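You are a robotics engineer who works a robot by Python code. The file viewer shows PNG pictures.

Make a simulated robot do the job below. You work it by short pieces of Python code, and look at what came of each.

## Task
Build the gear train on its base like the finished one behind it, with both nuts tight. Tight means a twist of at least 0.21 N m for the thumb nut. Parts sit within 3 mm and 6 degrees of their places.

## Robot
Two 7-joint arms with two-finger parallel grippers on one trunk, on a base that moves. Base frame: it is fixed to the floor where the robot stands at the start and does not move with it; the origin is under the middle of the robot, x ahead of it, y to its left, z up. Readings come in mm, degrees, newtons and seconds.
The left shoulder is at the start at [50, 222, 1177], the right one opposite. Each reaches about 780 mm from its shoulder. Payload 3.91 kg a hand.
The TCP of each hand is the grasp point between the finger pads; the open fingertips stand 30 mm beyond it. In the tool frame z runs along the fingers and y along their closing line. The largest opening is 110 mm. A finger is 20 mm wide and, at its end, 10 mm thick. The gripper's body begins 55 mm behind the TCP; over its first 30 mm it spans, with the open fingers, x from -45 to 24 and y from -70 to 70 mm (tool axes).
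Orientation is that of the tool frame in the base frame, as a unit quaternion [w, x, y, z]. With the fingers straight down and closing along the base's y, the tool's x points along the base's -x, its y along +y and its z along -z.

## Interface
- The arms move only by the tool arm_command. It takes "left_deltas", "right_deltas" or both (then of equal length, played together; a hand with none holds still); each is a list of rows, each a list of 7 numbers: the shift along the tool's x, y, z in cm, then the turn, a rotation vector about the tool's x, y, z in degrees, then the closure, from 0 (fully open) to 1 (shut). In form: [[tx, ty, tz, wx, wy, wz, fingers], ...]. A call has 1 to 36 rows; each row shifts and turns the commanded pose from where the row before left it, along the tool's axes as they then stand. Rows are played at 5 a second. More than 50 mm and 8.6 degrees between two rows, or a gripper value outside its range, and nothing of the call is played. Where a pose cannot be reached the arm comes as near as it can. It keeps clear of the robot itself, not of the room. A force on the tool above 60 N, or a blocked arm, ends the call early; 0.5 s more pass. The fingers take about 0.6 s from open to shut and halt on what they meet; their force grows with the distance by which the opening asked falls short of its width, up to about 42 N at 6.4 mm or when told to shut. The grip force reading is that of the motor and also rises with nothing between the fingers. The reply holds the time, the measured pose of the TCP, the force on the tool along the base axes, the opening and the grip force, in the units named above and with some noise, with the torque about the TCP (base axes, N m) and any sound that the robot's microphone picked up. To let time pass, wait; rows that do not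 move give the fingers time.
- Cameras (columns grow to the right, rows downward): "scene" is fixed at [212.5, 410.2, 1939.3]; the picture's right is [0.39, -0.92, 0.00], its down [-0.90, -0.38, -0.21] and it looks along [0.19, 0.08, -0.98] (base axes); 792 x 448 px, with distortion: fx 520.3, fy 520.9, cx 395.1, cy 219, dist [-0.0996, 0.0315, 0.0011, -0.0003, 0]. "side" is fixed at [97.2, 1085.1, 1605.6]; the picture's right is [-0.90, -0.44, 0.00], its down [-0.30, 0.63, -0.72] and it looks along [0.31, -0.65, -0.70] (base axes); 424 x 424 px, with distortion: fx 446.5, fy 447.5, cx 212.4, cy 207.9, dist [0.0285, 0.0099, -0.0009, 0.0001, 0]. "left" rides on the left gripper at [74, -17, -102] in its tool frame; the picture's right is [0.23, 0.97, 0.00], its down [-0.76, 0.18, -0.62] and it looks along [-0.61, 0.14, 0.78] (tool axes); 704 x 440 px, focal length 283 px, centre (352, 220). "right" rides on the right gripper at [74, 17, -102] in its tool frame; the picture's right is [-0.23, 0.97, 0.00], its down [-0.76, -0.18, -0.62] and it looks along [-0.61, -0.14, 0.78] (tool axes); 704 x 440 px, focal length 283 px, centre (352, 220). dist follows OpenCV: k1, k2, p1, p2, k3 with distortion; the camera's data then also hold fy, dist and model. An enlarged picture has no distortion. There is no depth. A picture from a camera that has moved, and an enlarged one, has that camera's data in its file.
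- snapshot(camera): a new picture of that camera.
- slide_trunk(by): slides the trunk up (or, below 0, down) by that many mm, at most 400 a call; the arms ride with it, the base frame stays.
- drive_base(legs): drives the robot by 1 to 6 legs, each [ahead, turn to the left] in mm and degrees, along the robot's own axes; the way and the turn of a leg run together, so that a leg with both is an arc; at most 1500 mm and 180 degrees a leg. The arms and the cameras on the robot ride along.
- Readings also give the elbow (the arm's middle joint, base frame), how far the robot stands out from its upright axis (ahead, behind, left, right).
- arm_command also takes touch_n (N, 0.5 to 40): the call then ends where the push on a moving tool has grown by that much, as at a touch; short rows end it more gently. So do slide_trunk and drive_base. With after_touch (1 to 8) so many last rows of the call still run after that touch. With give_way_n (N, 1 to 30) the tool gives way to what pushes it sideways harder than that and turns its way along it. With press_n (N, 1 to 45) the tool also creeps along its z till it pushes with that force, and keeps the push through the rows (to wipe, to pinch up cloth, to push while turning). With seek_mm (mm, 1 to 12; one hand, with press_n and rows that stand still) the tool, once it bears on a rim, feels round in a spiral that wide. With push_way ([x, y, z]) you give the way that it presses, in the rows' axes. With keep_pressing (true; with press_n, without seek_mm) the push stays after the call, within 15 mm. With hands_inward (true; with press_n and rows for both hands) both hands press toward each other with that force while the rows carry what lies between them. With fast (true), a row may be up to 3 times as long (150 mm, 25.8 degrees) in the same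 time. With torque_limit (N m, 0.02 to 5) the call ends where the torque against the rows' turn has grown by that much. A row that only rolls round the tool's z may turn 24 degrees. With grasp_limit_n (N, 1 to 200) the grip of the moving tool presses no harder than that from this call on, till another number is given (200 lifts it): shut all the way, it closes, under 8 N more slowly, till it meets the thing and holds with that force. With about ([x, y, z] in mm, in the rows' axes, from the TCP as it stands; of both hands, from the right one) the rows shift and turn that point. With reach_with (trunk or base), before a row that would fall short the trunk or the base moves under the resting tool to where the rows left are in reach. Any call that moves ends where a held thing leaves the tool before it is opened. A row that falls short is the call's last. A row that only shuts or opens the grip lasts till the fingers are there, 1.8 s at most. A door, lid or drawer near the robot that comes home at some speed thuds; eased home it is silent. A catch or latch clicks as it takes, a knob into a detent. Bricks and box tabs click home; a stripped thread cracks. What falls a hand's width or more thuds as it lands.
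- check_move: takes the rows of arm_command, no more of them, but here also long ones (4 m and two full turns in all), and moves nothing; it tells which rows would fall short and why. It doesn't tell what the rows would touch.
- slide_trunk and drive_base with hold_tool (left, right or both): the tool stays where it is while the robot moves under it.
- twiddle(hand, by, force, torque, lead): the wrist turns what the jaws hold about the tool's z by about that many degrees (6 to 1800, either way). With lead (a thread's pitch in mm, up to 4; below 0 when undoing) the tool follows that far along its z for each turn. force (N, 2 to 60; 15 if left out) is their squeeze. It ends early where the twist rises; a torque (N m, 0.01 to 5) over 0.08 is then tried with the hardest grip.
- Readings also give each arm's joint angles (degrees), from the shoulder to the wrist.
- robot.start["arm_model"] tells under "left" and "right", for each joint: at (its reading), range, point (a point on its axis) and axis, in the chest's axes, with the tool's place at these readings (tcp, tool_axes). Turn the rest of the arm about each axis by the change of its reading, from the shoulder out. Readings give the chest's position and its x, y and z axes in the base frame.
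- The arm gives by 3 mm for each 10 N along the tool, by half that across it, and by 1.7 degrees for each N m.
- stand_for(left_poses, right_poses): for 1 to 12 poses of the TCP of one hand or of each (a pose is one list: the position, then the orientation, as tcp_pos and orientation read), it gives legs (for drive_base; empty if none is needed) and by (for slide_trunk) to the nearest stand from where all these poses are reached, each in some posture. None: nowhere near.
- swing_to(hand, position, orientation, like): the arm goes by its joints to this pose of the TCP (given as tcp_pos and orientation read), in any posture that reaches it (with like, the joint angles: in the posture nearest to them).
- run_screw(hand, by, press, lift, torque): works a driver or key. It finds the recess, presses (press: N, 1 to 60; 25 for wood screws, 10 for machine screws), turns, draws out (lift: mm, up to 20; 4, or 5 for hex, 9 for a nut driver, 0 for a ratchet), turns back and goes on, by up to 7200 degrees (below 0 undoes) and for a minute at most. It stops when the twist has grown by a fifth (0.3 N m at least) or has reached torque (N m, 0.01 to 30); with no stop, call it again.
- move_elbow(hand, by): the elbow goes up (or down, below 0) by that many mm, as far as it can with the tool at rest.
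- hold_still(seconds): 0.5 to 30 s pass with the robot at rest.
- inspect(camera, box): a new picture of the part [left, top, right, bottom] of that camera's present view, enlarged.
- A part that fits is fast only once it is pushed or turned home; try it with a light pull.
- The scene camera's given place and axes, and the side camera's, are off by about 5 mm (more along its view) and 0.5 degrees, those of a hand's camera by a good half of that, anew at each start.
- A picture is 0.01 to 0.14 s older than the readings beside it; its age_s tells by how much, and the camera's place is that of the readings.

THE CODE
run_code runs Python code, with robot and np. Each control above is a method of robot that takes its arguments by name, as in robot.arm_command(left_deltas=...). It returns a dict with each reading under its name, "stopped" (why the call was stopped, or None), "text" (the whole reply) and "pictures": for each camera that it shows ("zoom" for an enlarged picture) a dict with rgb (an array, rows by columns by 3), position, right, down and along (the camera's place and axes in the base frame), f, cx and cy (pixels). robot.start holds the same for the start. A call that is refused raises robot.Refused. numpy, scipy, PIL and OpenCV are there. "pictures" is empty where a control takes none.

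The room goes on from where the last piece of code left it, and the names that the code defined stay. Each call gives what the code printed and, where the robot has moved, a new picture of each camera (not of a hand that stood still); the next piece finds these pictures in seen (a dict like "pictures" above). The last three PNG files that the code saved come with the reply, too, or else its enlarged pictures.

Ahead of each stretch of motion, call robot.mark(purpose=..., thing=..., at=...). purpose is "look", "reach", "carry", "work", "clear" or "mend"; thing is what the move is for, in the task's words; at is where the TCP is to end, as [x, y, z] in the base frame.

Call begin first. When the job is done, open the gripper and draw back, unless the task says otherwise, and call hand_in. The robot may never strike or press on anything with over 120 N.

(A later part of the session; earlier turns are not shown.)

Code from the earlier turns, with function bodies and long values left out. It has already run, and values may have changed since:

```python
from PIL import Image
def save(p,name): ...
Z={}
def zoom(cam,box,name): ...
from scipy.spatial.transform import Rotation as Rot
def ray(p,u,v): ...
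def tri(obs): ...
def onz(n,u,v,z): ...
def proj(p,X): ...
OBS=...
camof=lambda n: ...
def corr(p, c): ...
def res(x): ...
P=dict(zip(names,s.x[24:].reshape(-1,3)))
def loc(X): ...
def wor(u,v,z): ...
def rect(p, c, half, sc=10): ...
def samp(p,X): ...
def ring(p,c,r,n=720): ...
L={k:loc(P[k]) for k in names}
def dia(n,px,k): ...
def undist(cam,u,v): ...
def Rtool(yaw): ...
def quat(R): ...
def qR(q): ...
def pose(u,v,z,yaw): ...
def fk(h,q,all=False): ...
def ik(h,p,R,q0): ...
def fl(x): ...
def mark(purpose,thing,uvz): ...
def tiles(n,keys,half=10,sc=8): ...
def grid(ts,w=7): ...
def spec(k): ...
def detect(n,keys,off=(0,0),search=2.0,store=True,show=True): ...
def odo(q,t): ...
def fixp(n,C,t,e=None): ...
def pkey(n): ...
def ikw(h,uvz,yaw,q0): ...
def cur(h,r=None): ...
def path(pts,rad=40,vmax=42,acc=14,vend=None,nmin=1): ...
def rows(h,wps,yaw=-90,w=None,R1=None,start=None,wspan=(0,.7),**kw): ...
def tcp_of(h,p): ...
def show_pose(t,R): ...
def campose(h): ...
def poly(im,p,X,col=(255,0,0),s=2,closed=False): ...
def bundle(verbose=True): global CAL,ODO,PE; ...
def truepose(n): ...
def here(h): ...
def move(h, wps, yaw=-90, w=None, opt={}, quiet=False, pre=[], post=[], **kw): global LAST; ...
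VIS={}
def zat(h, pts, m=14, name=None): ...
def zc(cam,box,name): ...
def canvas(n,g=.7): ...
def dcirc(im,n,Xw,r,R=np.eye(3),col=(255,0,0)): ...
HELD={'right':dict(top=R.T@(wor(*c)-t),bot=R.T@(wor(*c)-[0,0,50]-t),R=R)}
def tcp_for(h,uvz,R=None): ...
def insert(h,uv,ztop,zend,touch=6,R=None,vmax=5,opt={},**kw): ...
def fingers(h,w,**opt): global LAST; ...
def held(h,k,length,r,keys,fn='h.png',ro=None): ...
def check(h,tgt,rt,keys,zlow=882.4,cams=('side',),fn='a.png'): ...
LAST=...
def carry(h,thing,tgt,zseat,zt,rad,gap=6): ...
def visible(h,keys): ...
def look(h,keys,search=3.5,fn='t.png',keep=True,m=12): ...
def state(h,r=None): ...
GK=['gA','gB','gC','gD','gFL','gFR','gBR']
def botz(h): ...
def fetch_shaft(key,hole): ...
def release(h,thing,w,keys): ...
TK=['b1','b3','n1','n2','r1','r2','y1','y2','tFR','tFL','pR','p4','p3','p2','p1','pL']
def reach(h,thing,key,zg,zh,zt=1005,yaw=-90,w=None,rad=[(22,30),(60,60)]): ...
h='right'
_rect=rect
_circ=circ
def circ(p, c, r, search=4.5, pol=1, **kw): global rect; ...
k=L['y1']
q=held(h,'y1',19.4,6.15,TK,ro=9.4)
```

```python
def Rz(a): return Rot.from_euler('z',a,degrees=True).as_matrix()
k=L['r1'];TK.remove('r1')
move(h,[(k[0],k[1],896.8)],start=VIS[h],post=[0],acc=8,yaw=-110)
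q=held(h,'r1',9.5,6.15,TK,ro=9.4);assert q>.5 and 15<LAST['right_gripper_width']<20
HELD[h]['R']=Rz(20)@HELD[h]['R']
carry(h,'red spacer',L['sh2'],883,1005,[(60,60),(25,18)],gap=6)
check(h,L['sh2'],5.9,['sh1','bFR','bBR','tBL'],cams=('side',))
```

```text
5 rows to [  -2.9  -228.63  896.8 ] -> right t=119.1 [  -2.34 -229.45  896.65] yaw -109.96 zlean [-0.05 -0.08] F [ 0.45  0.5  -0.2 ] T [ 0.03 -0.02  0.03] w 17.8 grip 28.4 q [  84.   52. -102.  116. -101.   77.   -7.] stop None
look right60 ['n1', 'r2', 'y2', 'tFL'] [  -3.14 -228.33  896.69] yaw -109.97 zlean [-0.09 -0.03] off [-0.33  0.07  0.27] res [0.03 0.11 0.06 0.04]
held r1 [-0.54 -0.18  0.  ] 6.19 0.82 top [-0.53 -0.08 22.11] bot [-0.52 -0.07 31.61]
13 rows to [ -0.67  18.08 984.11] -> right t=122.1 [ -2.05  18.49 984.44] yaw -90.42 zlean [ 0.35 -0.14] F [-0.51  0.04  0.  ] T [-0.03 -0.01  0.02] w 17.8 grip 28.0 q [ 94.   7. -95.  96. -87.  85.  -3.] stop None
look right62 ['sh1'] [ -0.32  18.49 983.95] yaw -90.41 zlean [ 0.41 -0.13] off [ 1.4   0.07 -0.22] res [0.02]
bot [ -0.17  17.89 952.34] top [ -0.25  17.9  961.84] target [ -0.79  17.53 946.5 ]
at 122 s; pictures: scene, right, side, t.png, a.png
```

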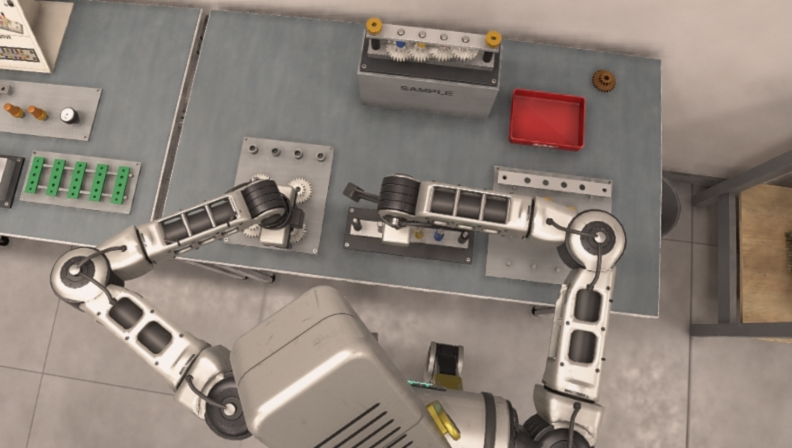

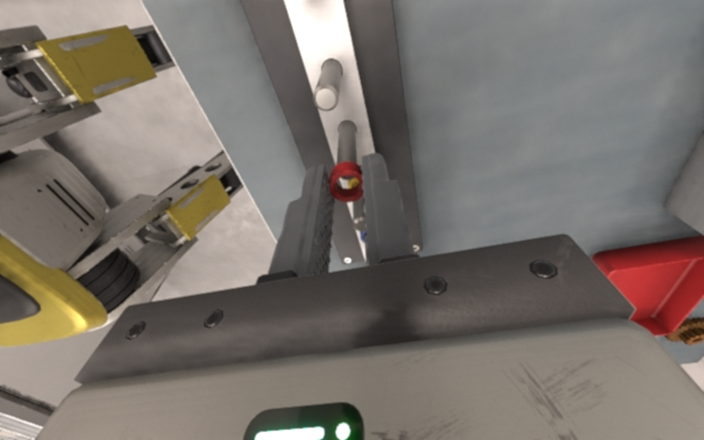

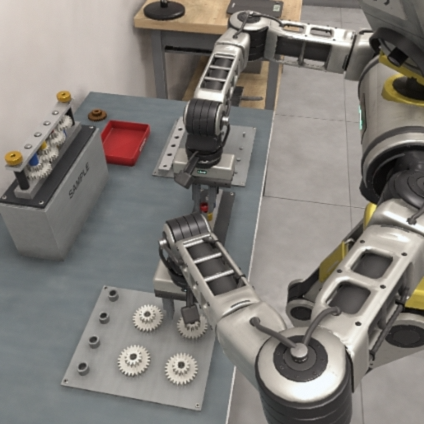

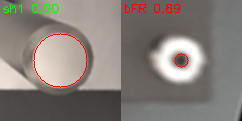

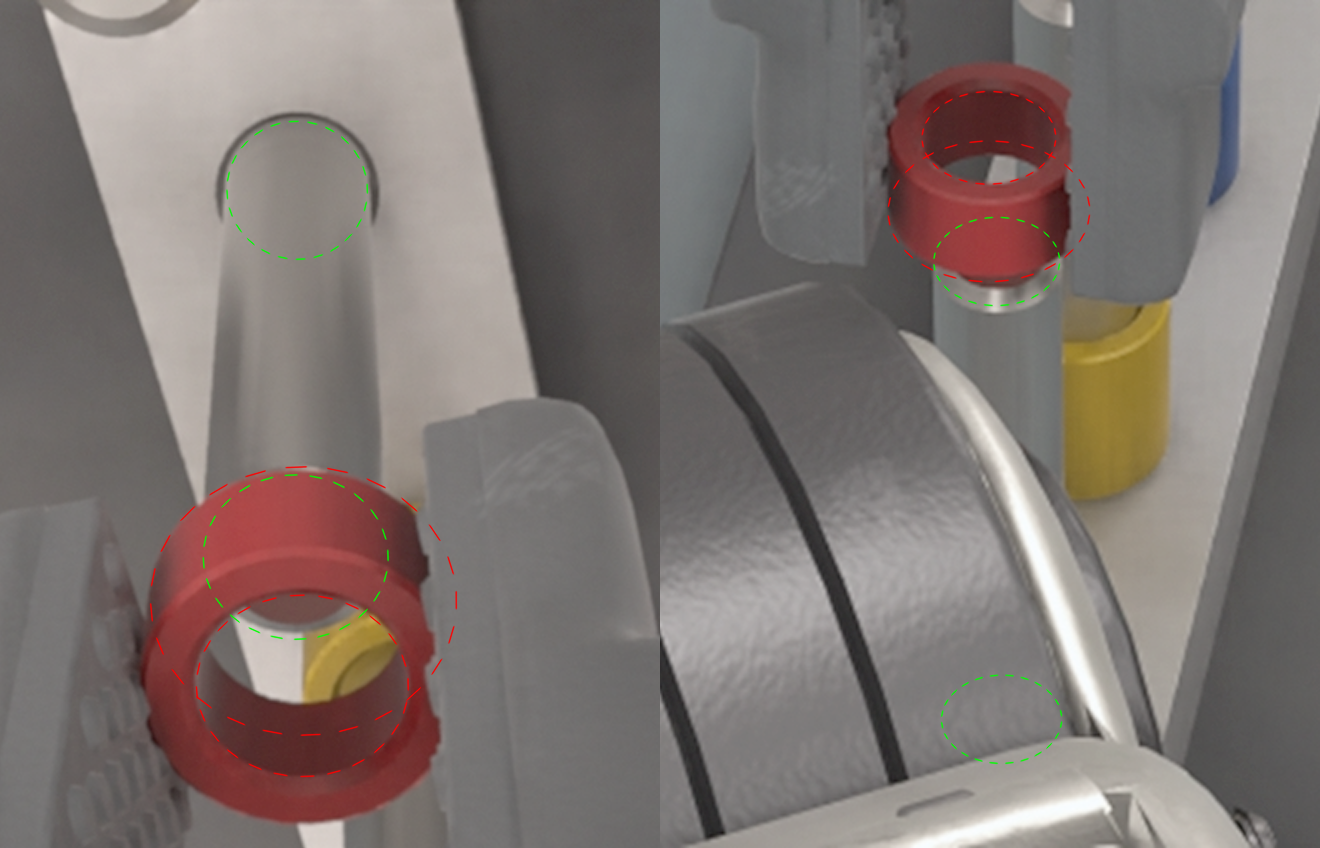

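```python
insert(h,L['sh2'][:2],946.5,879.5);assert botz(h)<885
release(h,'red spacer',28,['sh1','bFL','bBL'])
reach(h,'blue spacer','b1',905,936,zt=1008)
h='left';look(h,visible(h,['gA','gB','gD','gFR']))
k=L['gD'];mark('reach','gear',(k[0],k[1],896.3));GK.remove('gD');GK.remove('gBR')
move(h,[(k[0],k[1],896.3)],start=VIS[h],post=[0],acc=8)
q=held(h,'gD',19.1,6.15,GK,ro=28.2)
def phase(n,c,z,r,N,arc=None):
    a,I=ring(n,[c[0],c[1],z],r)
    w=np.ones_like(a) if arc is None else np.clip(np.cos(np.clip(np.angle(np.exp(1j*(a-np.radians(arc[0]))))/np.radians(arc[1]),-1,1)*np.pi/2),0,1)**2
    I=I-(I*w).sum()/w.sum();F=(I*w*np.exp(1j*N*(a-np.pi/2))).sum();return np.degrees(np.angle(F))/N
t,R=VIS[h];c=loc(t+R@HELD[h]['top']);n=zat(h,[c,c-[0,0,19]],34);print('tooth off +v by',phase(n,c,c[2]+.6,13.2,13),phase(n,c,c[2]-11,26.5,26,(90,60)))
save(Z[n],'a.png')
```

```text
17 rows to [ -0.67  18.08 911.11] -> right t=125.8 [  1.37  17.91 913.55] yaw -89.83 zlean [-0.08 -0.04] F [-0.98 -0.56  5.3 ] T [ 0.01 -0.02  0.  ] w 17.8 grip 28.2 q [  87.    6. -101.   94.  -94.   79.   -4.] stop None
bottom now [  1.26  17.37 881.94]
right t=126.8 [  1.46  18.03 913.57] yaw -89.83 zlean [-0.19 -0.1 ] F [0.09 0.24 0.06] T [0.   0.01 0.02] w 28.0 grip 0.0 q [  87.    6. -101.   94.  -94.   79.   -4.] stop None
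look right65 ['sh1'] [ -0.72  17.56 914.21] yaw -89.83 zlean [-0.21 -0.11] off [-0.79 -0.41  0.42] res [0.02]
16 rows to [  41.89 -318.    936.  ] -> right t=130.4 [  41.88 -318.65  932.75] yaw -89.78 zlean [-0.06  0.07] F [-0.11 -0.39  0.2 ] T [0. 0. 0.] w 28.0 grip 0.1 q [ 87.  61. -98. 104. -94.  81. -48.] stop None
look left66 ['gA', 'gB', 'gD', 'gFR'] [-19.94 243.11 925.21] yaw -89.81 zlean [-0.19  0.03] off [ 0.23 -1.3   0.65] res [0.04 0.07 0.08 0.09]
6 rows to [-20.19 242.97 896.3 ] -> left t=132.4 [-19.99 241.26 897.4 ] yaw -89.78 zlean [-0.19 -0.  ] F [ 0.57 -0.57  0.1 ] T [ 0.   -0.02  0.02] w 55.0 grip 31.7 q [  90.   67. -110.  122.   79.  -73.  -32.] stop None
look left67 ['gA', 'gB'] [-20.1  243.02 896.92] yaw -89.78 zlean [-0.18  0.03] off [0.12 0.47 0.17] res [0.02 0.01]
held gD [ 0.09 -0.19  0.  ] 6.16 1.0 top [-0.26  0.03 12.8 ] bot [-0.27  0.09 31.9 ]
tooth off +v by 0.10510422682239642 0.22757749461120505
at 132 s; pictures: scene, right, left, side, t.png, a.png
```

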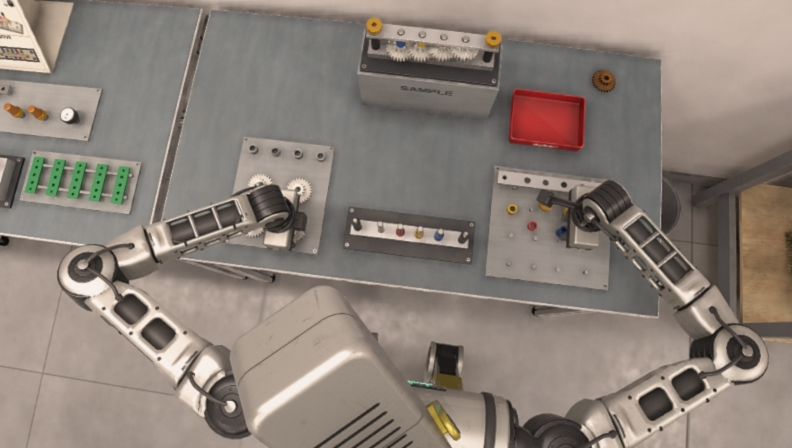

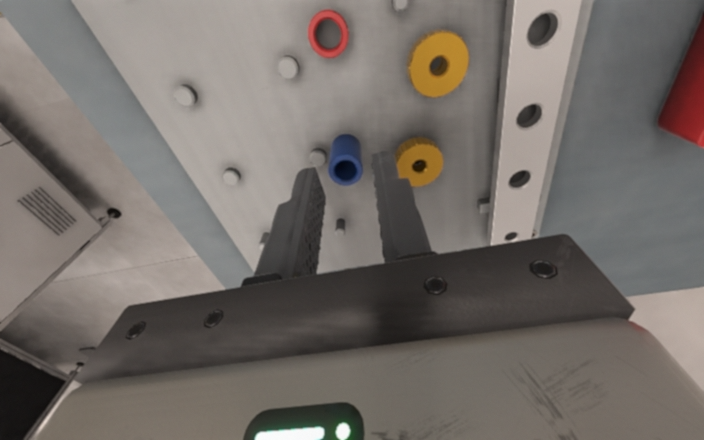

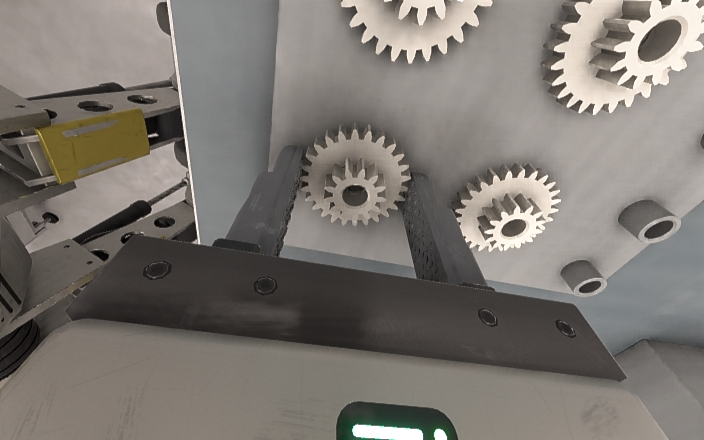

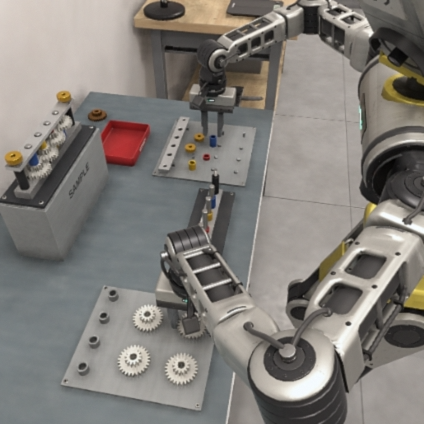

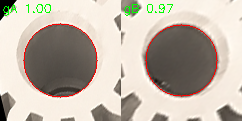

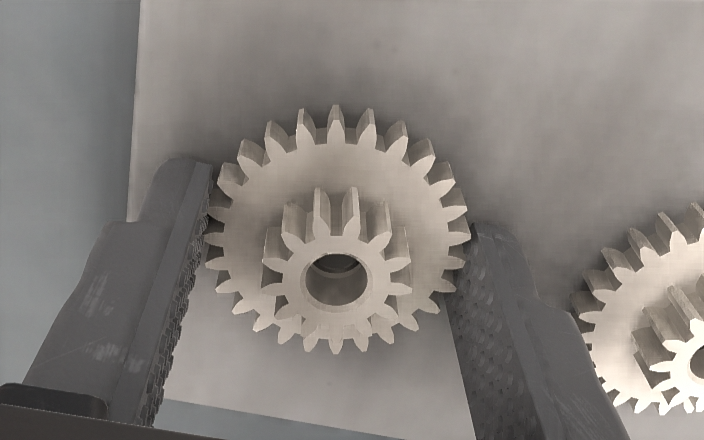

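```python
carry(h,'gear',L['sh1'],883,1008,[(70,60),(25,18)],gap=6)
check(h,L['sh1'],5.9,['sLt','bFL','bBL'],cams=())
```

```text
11 rows to [ -0.7   57.37 984.4 ] -> left t=135.0 [ -1.32  57.84 982.5 ] yaw -89.73 zlean [-0.12  0.11] F [ 0.08  0.29 -0.3 ] T [ 0.    0.   -0.01] w 54.7 grip 32.3 q [  98.   32. -100.  114.   94.  -82.   -7.] stop None
look left70 ['bBL'] [ -1.3   57.19 982.38] yaw -89.73 zlean [-0.11  0.09] off [ 0.14 -0.18  0.05] res [0.]
bot [ -1.27  56.98 950.49] top [ -1.29  56.96 969.59] target [ -0.7   57.12 946.5 ]
at 135 s; pictures: scene, left, side, t.png, a.png
```

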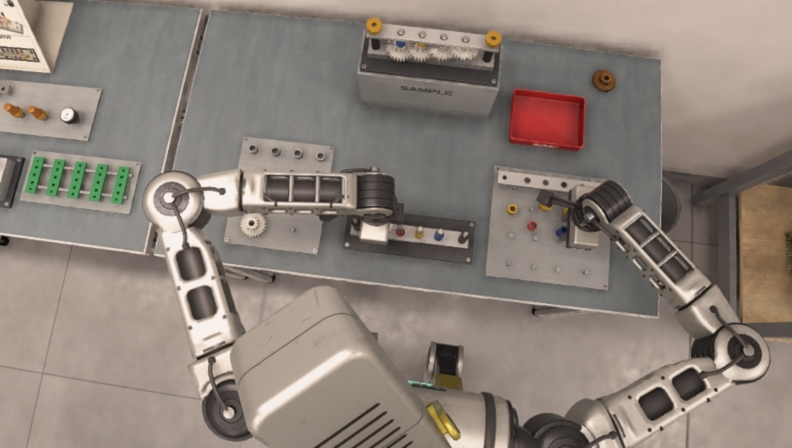

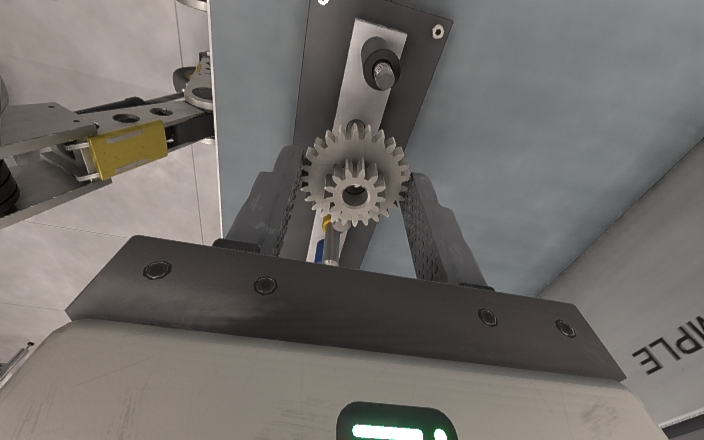

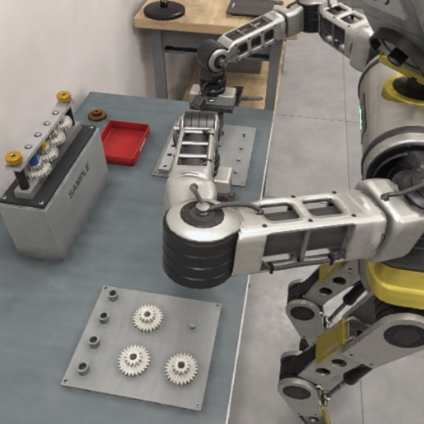

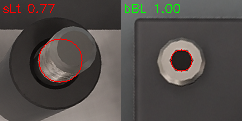

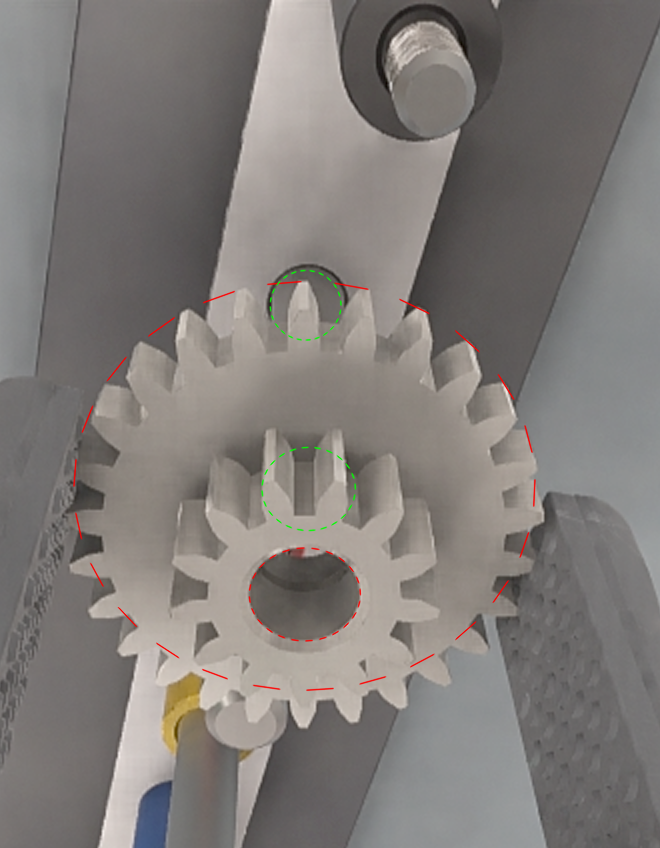

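```python
insert(h,L['sh1'][:2],946.5,879.5);assert botz(h)<885
release(h,'gear',67,['bFL','bBL'])
n=zat(h,[[*L['sh1'][:2],902],[*L['sh1'][:2],883]],34);save(Z[n],'a.png');print('phase',phase(n,L['sh1'],902.6,13.2,13,(90,110)))
reach(h,'gear','gB',896.3,922,zt=1005,rad=[(40,40),(60,60)])
look(h,visible(h,GK))
n=zat('scene',[[*L['sh1'][:2],902],[*L['sh4'][:2],902]],40);save(Z[n],'b.png');print('phase',phase(n,L['sh1'],902.6,13.2,13,(180,120)),phase(n,L['sh1'],891,26.5,26,(180,100)))
```

```text
16 rows to [ -0.7   57.37 911.4 ] -> left t=138.4 [ -0.35  58.93 914.45] yaw -89.85 zlean [-0.02  0.08] F [-0.35  0.62  3.1 ] T [ 0.    0.01 -0.03] w 54.7 grip 32.9 q [  91.   30. -106.  112.   85.  -75.   -7.] stop None
bottom now [ -0.27  58.71 882.55]
left t=139.0 [ -1.48  58.11 913.44] yaw -89.88 zlean [-0.1   0.06] F [0.1  0.62 1.44] T [-0.01 -0.02  0.04] w 66.7 grip 0.0 q [  91.   30. -106.  112.   85.  -75.   -7.] stop None
look left72 ['bBL'] [ -1.13  57.34 913.66] yaw -89.89 zlean [-0.08  0.02] off [ 0.49 -0.95  0.27] res [0.02]
phase 0.9710157752799545
12 rows to [ 64.9  242.78 922.  ] -> left t=141.7 [ 63.99 242.4  921.6 ] yaw -89.76 zlean [-0.09  0.03] F [-0.12 -0.07 -0.5 ] T [-0.01 -0.01 -0.01] w 66.7 grip 0.0 q [  92.   57. -106.  103.   88.  -76.  -42.] stop None
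look left74 ['gB', 'gFR'] [ 64.46 242.57 921.16] yaw -89.77 zlean [-0.02  0.02] off [ 0.96 -0.78 -0.17] res [0.03 0.02]
phase -0.11942408681916332 0.020017184761516607
at 142 s; pictures: scene, left, side, a.png, t.png, b.png
```

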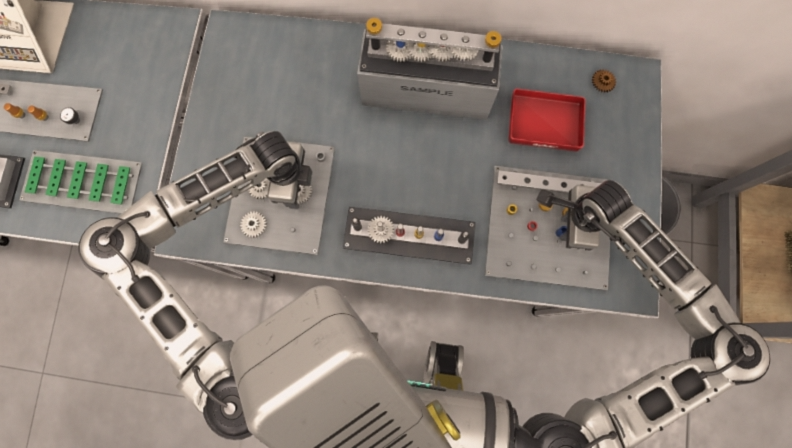

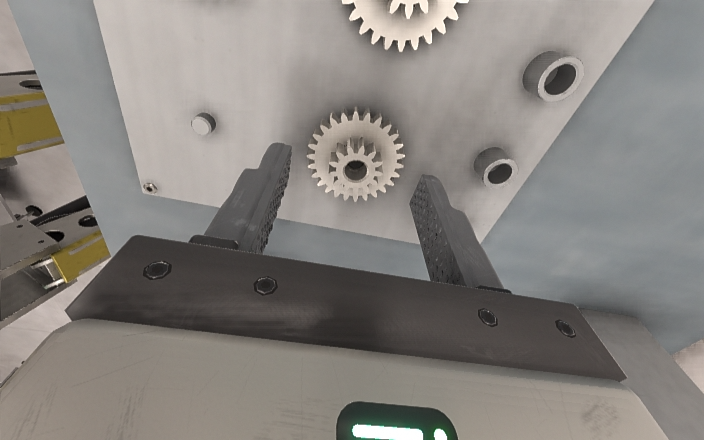

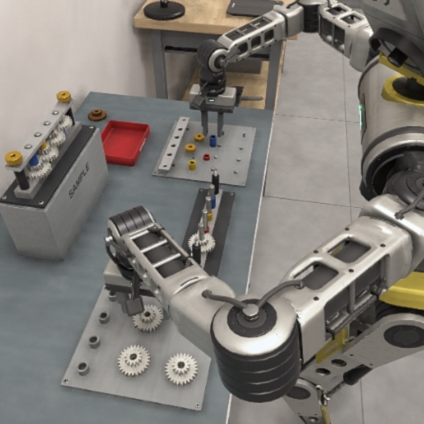

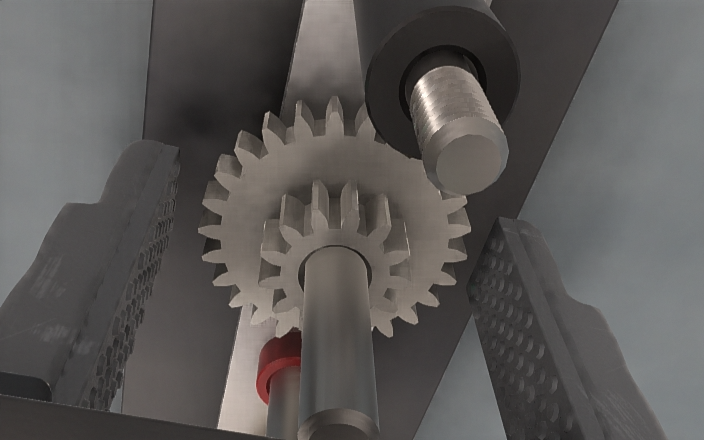

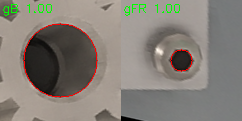

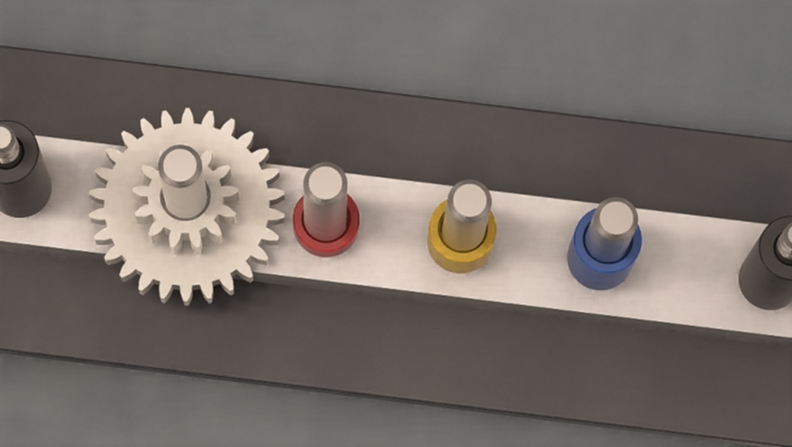

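```python
def pick_gear(key):
    h='left';k=L[key];GK.remove(key)
    move(h,[(k[0],k[1],896.1)],start=VIS[h],post=[0],acc=8)
    ks=visible(h,GK)
    q=held(h,key,19.1,6.15,ks if len(ks)>1 else ks+[key],ro=28.2);assert q>.6 and 53<LAST['left_gripper_width']<57
    t,R=VIS[h];c=loc(t+R@HELD[h]['top']);n=zat(h,[c,c-[0,0,19]],34);print('tooth off +v by',phase(n,c,c[2]+.6,13.2,13),phase(n,c,c[2]-11,26.5,26,(90,60)))
pick_gear('gB')
carry(h,'gear',L['sh2'],893,1008,[(70,60),(25,18)],gap=7)
check(h,L['sh2'],5.9,['sh1','bFL','bBL','bFR','bBR'],cams=())
```

```text
6 rows to [ 64.9  242.78 896.1 ] -> left t=143.6 [ 66.99 242.13 895.99] yaw -90.33 zlean [-0.03  0.02] F [0.6  0.66 0.6 ] T [ 0.    0.01 -0.05] w 54.7 grip 33.0 q [  89.   56. -107.  101.   86.  -73.  -42.] stop None
look left76 ['gFR', 'gB'] [ 65.25 242.08 895.32] yaw -90.21 zlean [-0.08 -0.02] off [-0.78 -0.84 -0.84] res [0.06 0.07]
held gB [ 0.12 -0.08  0.  ] 6.08 1.0 top [ 0.63 -0.22 11.19] bot [ 0.63 -0.2  30.29]
tooth off +v by 0.2818154262939091 0.21381426767433603
12 rows to [ -0.55  16.9  983.79] -> left t=146.4 [ -0.8   16.38 982.57] yaw -90.26 zlean [-0.24  0.09] F [-0.46 -0.91 -0.2 ] T [0.   0.   0.02] w 54.7 grip 32.8 q [  98.   24. -100.  109.   95.  -81.   -5.] stop None
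look left79 ['sh1', 'bFR', 'bBR'] [ -0.43  17.14 984.19] yaw -90.15 zlean [-0.13  0.  ] off [-0.41 -0.08  0.77] res [0.07 0.06 0.09]
bot [ -0.69  17.78 953.9 ] top [ -0.68  17.77 973.  ] target [ -0.79  17.53 946.5 ]
at 146 s; pictures: scene, left, side, t.png, a.png
```

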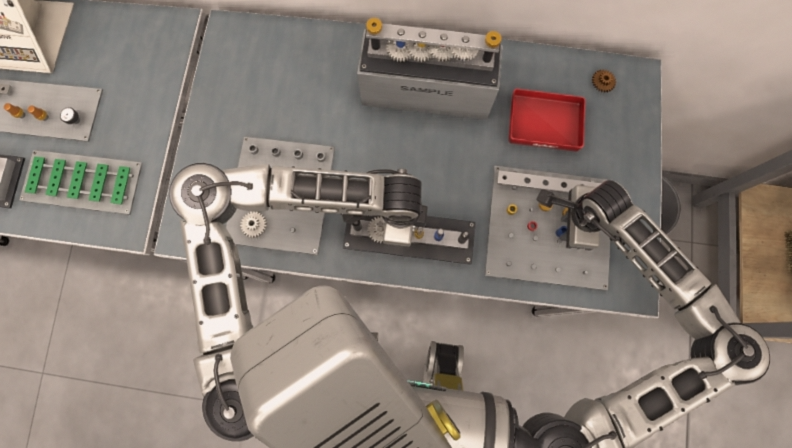

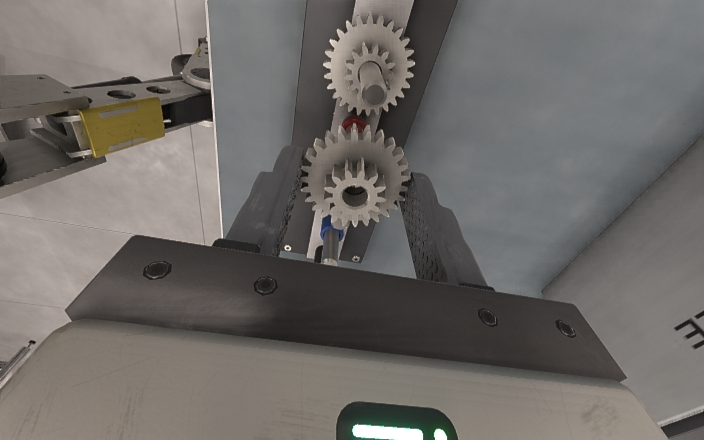

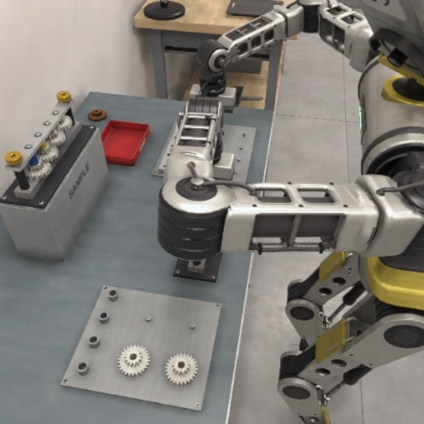

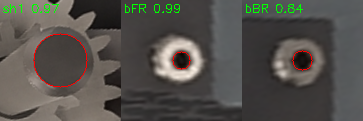

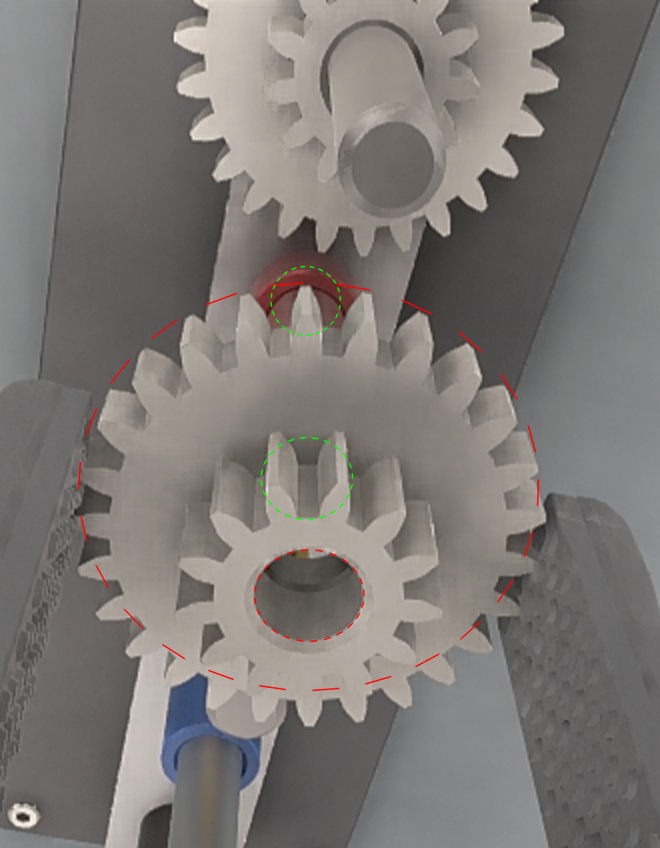

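```python
insert(h,L['sh2'][:2],946.5,889.5);assert botz(h)<895
release(h,'gear',67,['sh1','bFL','bBL'])
reach(h,'gear','gC',896.3,922,zt=1005,rad=[(40,40),(60,60)])
look(h,visible(h,GK))
n=zat('scene',[[*L['sh1'][:2],902],[*L['sh4'][:2],902]],40);save(Z[n],'b.png');print('phase',phase(n,L['sh2'],912.6,13.2,13,(180,120)),phase(n,L['sh2'],901,26.5,26,(180,70)))
```

```text
15 rows to [ -0.55  16.9  919.79] -> left t=150.0 [ -1.9   18.58 925.39] yaw -90.39 zlean [-0.07 -0.03] F [ 0.06 -0.54  0.9 ] T [0.   0.01 0.  ] w 54.7 grip 32.7 q [  92.   23. -105.  108.   88.  -76.   -4.] stop stopped in row 15 (left hand): the force on the tool changed by as much as was asked; the commanded pose now lies on the row's line, as far along as the tool got
bottom now [ -2.13  19.2  895.1 ]
Traceback (most recent call last):
  File "code46", line 2, in <module>
    insert(h,L['sh2'][:2],946.5,889.5);assert botz(h)<895
                                              ^^^^^^^^^^^
AssertionError
at 150 s; pictures: scene, left, side
```

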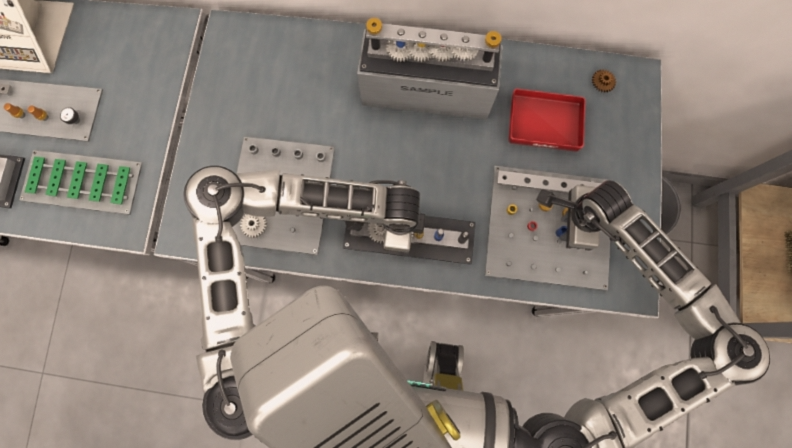

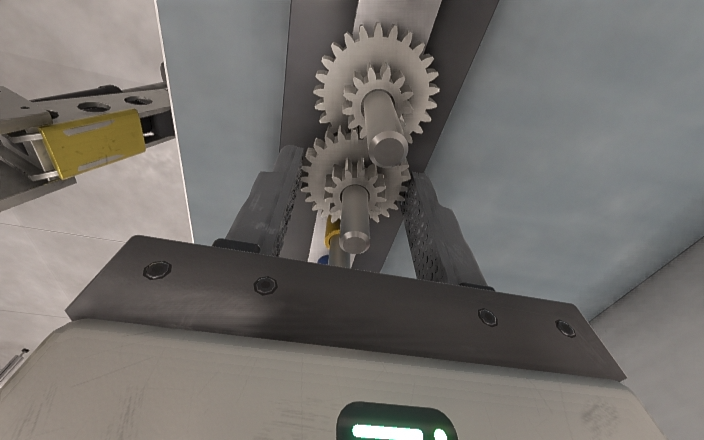

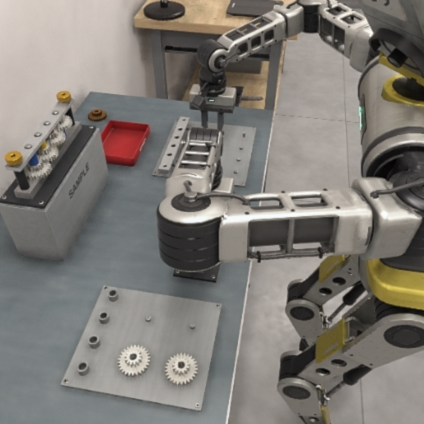

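```python
look(h,['sh1','sh2']);t,R=VIS[h];print(loc(t+R@HELD[h]['bot']))
n=zat(h,[[*L['sh1'][:2],902],[*L['sh2'][:2],902]],25);Image.fromarray(canvas(n)).save('a.png')
```

```text
look left81 ['sh1', 'sh2'] [ -0.84  17.52 924.6 ] yaw -90.11 zlean [-0.07 -0.11] off [ 0.65 -1.13 -0.02] res [0.4 0.4]
Traceback (most recent call last):
  File "code47", line 2, in <module>
    look(h,['sh1','sh2']);t,R=VIS[h];print(loc(t+R@HELD[h]['bot']))
    ~~~~^^^^^^^^^^^^^^^^^
  File "code32", line 33, in look
    assert e.max()<.4 and abs(OFF[h]).max()<4
           ^^^^^^^^^^^^^^^^^^^^^^^^^^^^^^^^^^
AssertionError
at 150 s; pictures: t.png
```

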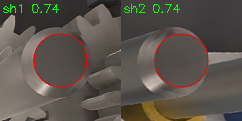

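```python
OBS.pop('left81')
mark('clear','gear',loc(here(h)[0]));fingers(h,67);look(h,['sh1'],keep=False)
n=zat(h,[[*L['sh1'][:2],902],[*L['sh2'][:2],902]],25);save(Z[n],'a.png')
reach(h,'gear','gC',896.3,922,zt=1005,rad=[(40,40),(60,60)])
look(h,visible(h,GK))
n=zat('scene',[[*L['sh1'][:2],902],[*L['sh4'][:2],902]],40);save(Z[n],'b.png');print('phase',phase(n,L['sh2'],912.6,13.2,13,(180,120)),phase(n,L['sh2'],901,26.5,26,(180,70)))
for i in range(1,5): print(circ(n,L[f'sh{i}'],4.5,1.5,0)[0]-L[f'sh{i}'])
```

```text
left t=150.6 [ -0.87  17.54 924.48] yaw -90.38 zlean [-0.1  -0.03] F [ 0.03 -0.06  0.13] T [ 0.02 -0.01 -0.03] w 66.5 grip 0.0 q [  92.   23. -105.  108.   88.  -76.   -4.] stop None
look left82 ['sh1'] [ -1.62  17.83 924.85] yaw -90.38 zlean [-0.1  -0.05] off [-0.1  -0.84  0.35] res [0.01]
15 rows to [-18.98 327.95 922.  ] -> left t=153.9 [-19.05 329.76 921.34] yaw -90.25 zlean [ 0.01 -0.06] F [ 0.54  0.06 -0.7 ] T [0.   0.01 0.02] w 66.5 grip 0.0 q [  93.   81. -107.  118.   84.  -77.  -51.] stop None
look left84 ['gA', 'gC', 'gFL'] [-18.86 329.09 921.25] yaw -90.28 zlean [ 0.03 -0.13] off [ 0.09 -1.51  0.27] res [0.01 0.02 0.02]
phase 0.16199688092772704 0.11251185602770304
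[-0.06 -0.09  0.  ]
[-0.08 -0.15  0.  ]
[-0.02  0.03  0.  ]
[-0.04 -0.22  0.  ]
at 154 s; pictures: scene, left, side, a.png, t.png, b.png
```

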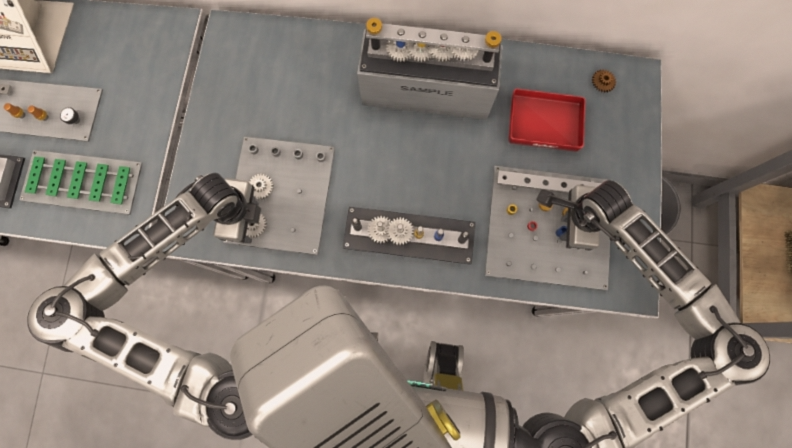

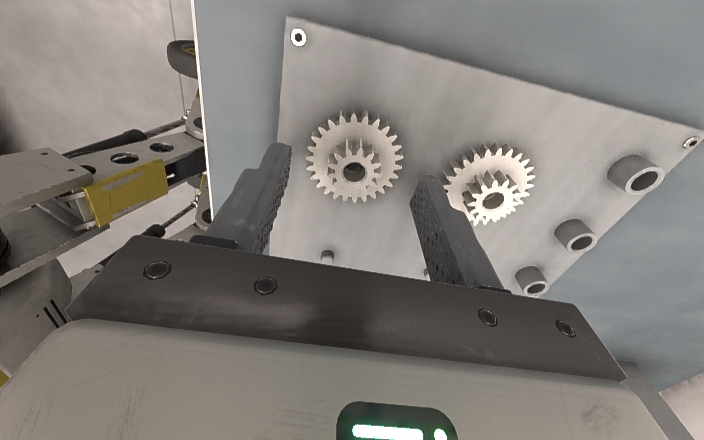

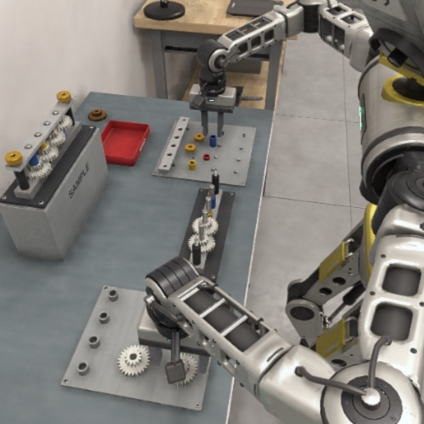

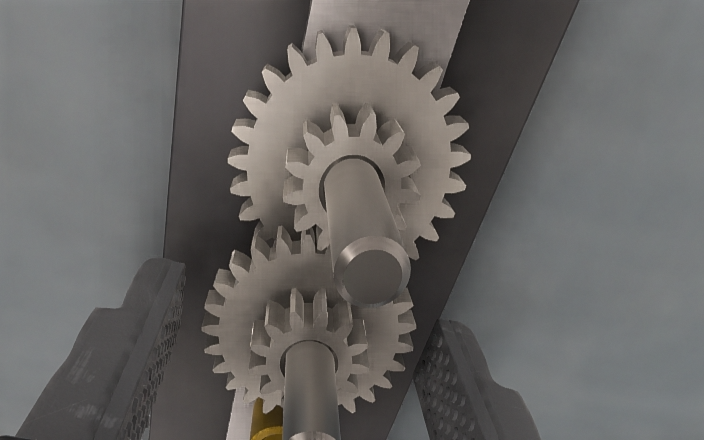

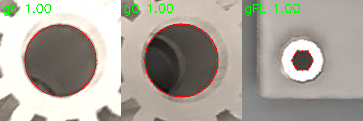

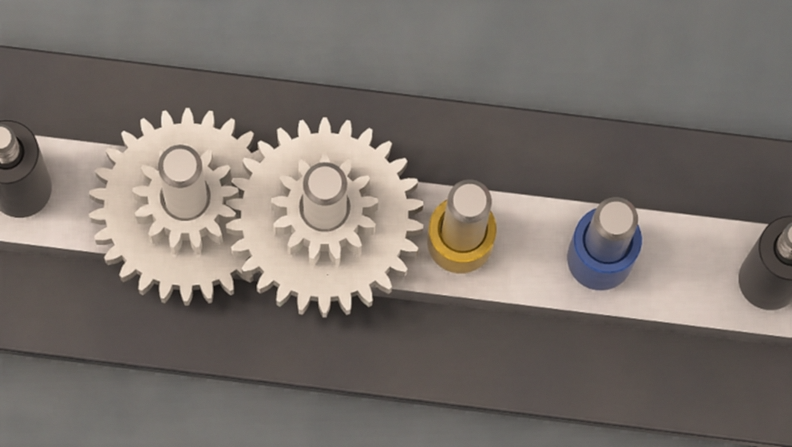

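```python
n='left83';im=canvas(n)
for k,z0 in(('sh1',883),('sh2',893)):
    dcirc(im,n,wor(*L[k][:2],z0+8),28.2);dcirc(im,n,wor(*L[k][:2],z0+19.7),15.1,col=(0,255,0))
Image.fromarray(im[:,350:1050]).save('b.png')
pick_gear('gC')
carry(h,'gear',L['sh3'],903,1008,[(70,90),(25,18)],gap=7)
check(h,L['sh3'],5.9,['sh2','sh1','bFR','bBR','tBL'],cams=())
```

```text
6 rows to [-18.98 327.95 896.1 ] -> left t=155.9 [-19.31 325.77 896.18] yaw -89.71 zlean [0.01 0.07] F [-1.5   0.94  0.7 ] T [-0.01  0.03 -0.01] w 54.7 grip 33.3 q [  89.   79. -108.  117.   81.  -73.  -49.] stop None
look left86 ['gA', 'gFL'] [-18.85 327.   896.53] yaw -89.77 zlean [0.06 0.05] off [ 0.56 -0.27  0.62] res [0.03 0.03]
held gC [ 0.14 -0.08  0.  ] 6.14 1.0 top [ 0.86 -0.   12.4 ] bot [ 0.84 -0.02 31.5 ]
tooth off +v by 0.1432856390001388 0.18270100358014987
15 rows to [ -0.91 -22.98 985.  ] -> left t=159.2 [  1.15 -22.21 984.33] yaw -89.70 zlean [ 0.06 -0.07] F [ 0.25 -0.59 -0.1 ] T [-0.01 -0.03 -0.02] w 54.6 grip 32.9 q [  98.   16. -100.  103.   96.  -81.   -2.] stop None
look left89 ['sh2', 'bBR'] [  0.39 -23.62 983.78] yaw -89.68 zlean [ 0.07 -0.1 ] off [-0.2  -1.68  0.07] res [0.04 0.02]
bot [  0.4  -22.84 952.28] top [  0.39 -22.79 971.38] target [ -0.9  -22.11 946.5 ]
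at 159 s; pictures: scene, left, side, b.png, t.png, a.png
```

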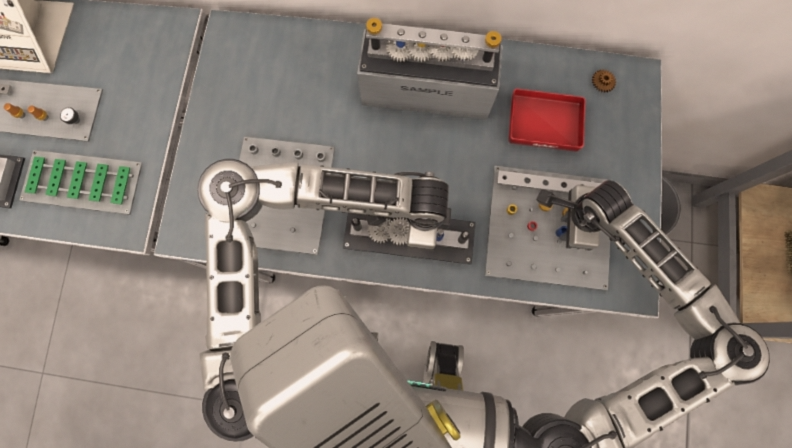

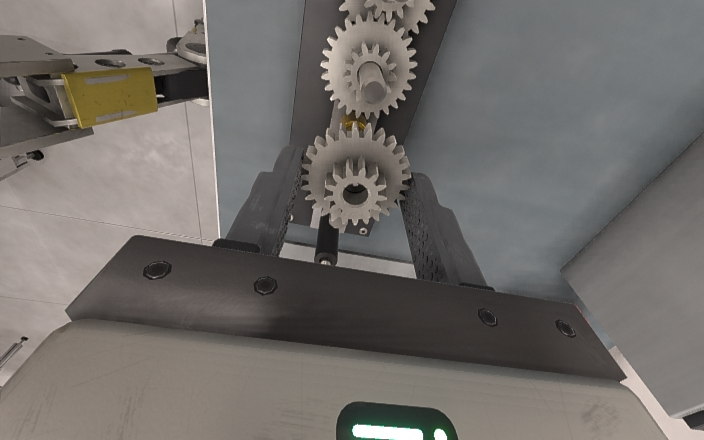

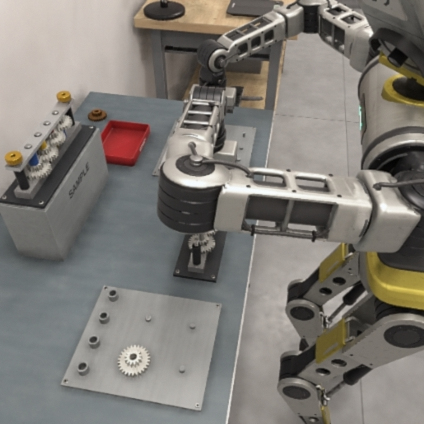

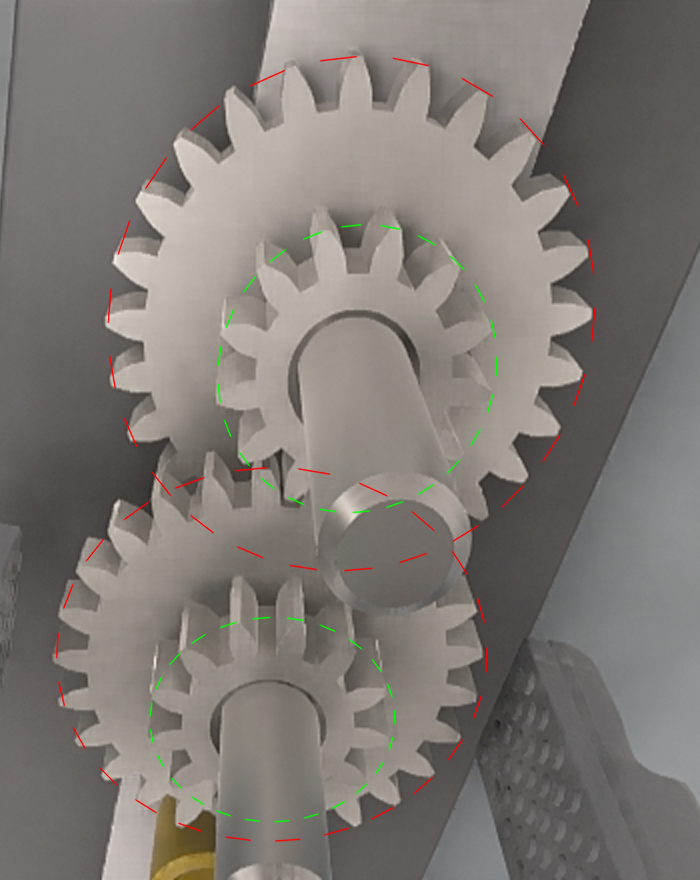

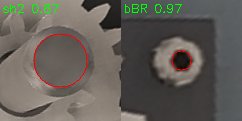

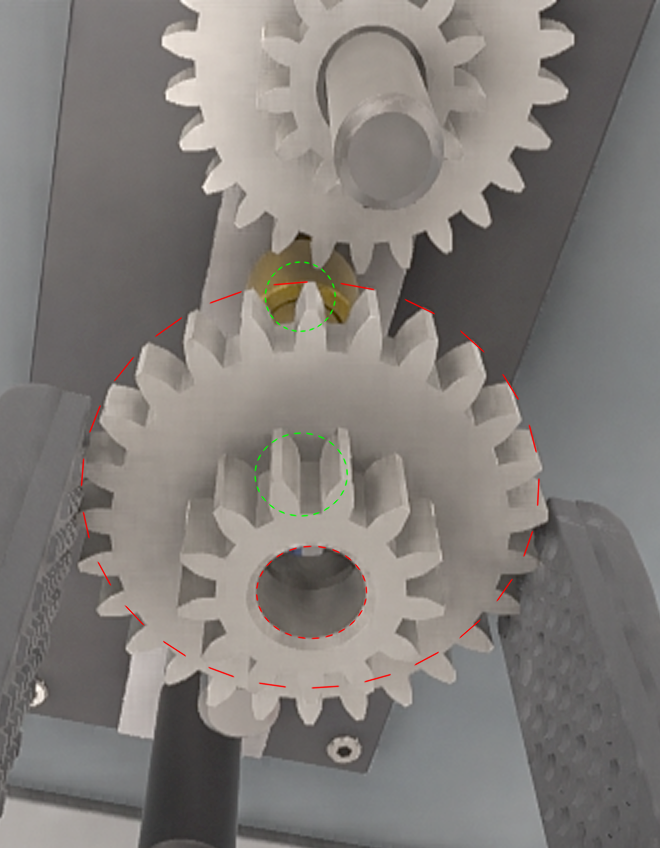

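```python
insert(h,L['sh3'][:2],946.5,899.5);assert botz(h)<906.5
release(h,'gear',67,['sh2'])
reach(h,'gear','gA',896.3,922,zt=1005,rad=[(40,40),(60,60)])
look(h,visible(h,GK))
n=zat('scene',[[*L['sh1'][:2],902],[*L['sh4'][:2],902]],40);save(Z[n],'b.png');print('phase',phase(n,L['sh3'],922.6,13.2,13,(180,120)),phase(n,L['sh3'],911,26.5,26,(180,70)))
```

```text
13 rows to [ -0.91 -22.98 931.  ] -> left t=162.6 [ -0.39 -23.19 935.15] yaw -89.83 zlean [ 0.16 -0.1 ] F [ 0.2  -0.78  1.2 ] T [ 0.04 -0.01  0.02] w 54.6 grip 32.3 q [  93.   16. -104.  103.   90.  -77.   -2.] stop stopped in row 13 (left hand): the force on the tool changed by as much as was asked; the commanded pose now lies on the row's line, as far along as the tool got
bottom now [ -0.33 -22.41 903.65]
left t=163.2 [ -0.85 -22.86 933.28] yaw -89.78 zlean [-0.06  0.52] F [-0.17  0.03 -0.17] T [-0.02 -0.01  0.02] w 66.7 grip 0.0 q [  93.   15. -104.  102.   90.  -77.   -2.] stop None
look left91 ['sh2'] [ -1.21 -22.8  933.7 ] yaw -89.80 zlean [-0.08  0.48] off [-0.57 -1.62  0.49] res [0.03]
16 rows to [ 65.09 327.92 922.  ] -> left t=166.8 [ 64.12 328.03 920.98] yaw -89.82 zlean [ 0.17 -0.03] F [ 0.73 -0.72  0.4 ] T [ 0.02 -0.01  0.01] w 66.7 grip 0.1 q [  92.   67. -106.   98.   89.  -76.  -56.] stop None
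look left92 ['gA'] [ 65.33 328.65 921.13] yaw -89.82 zlean [ 0.2  -0.08] off [ 0.64 -1.    0.64] res [0.02]
phase -2.007666511380188 -1.2280466321376682
at 167 s; pictures: scene, left, side, t.png, b.png
```

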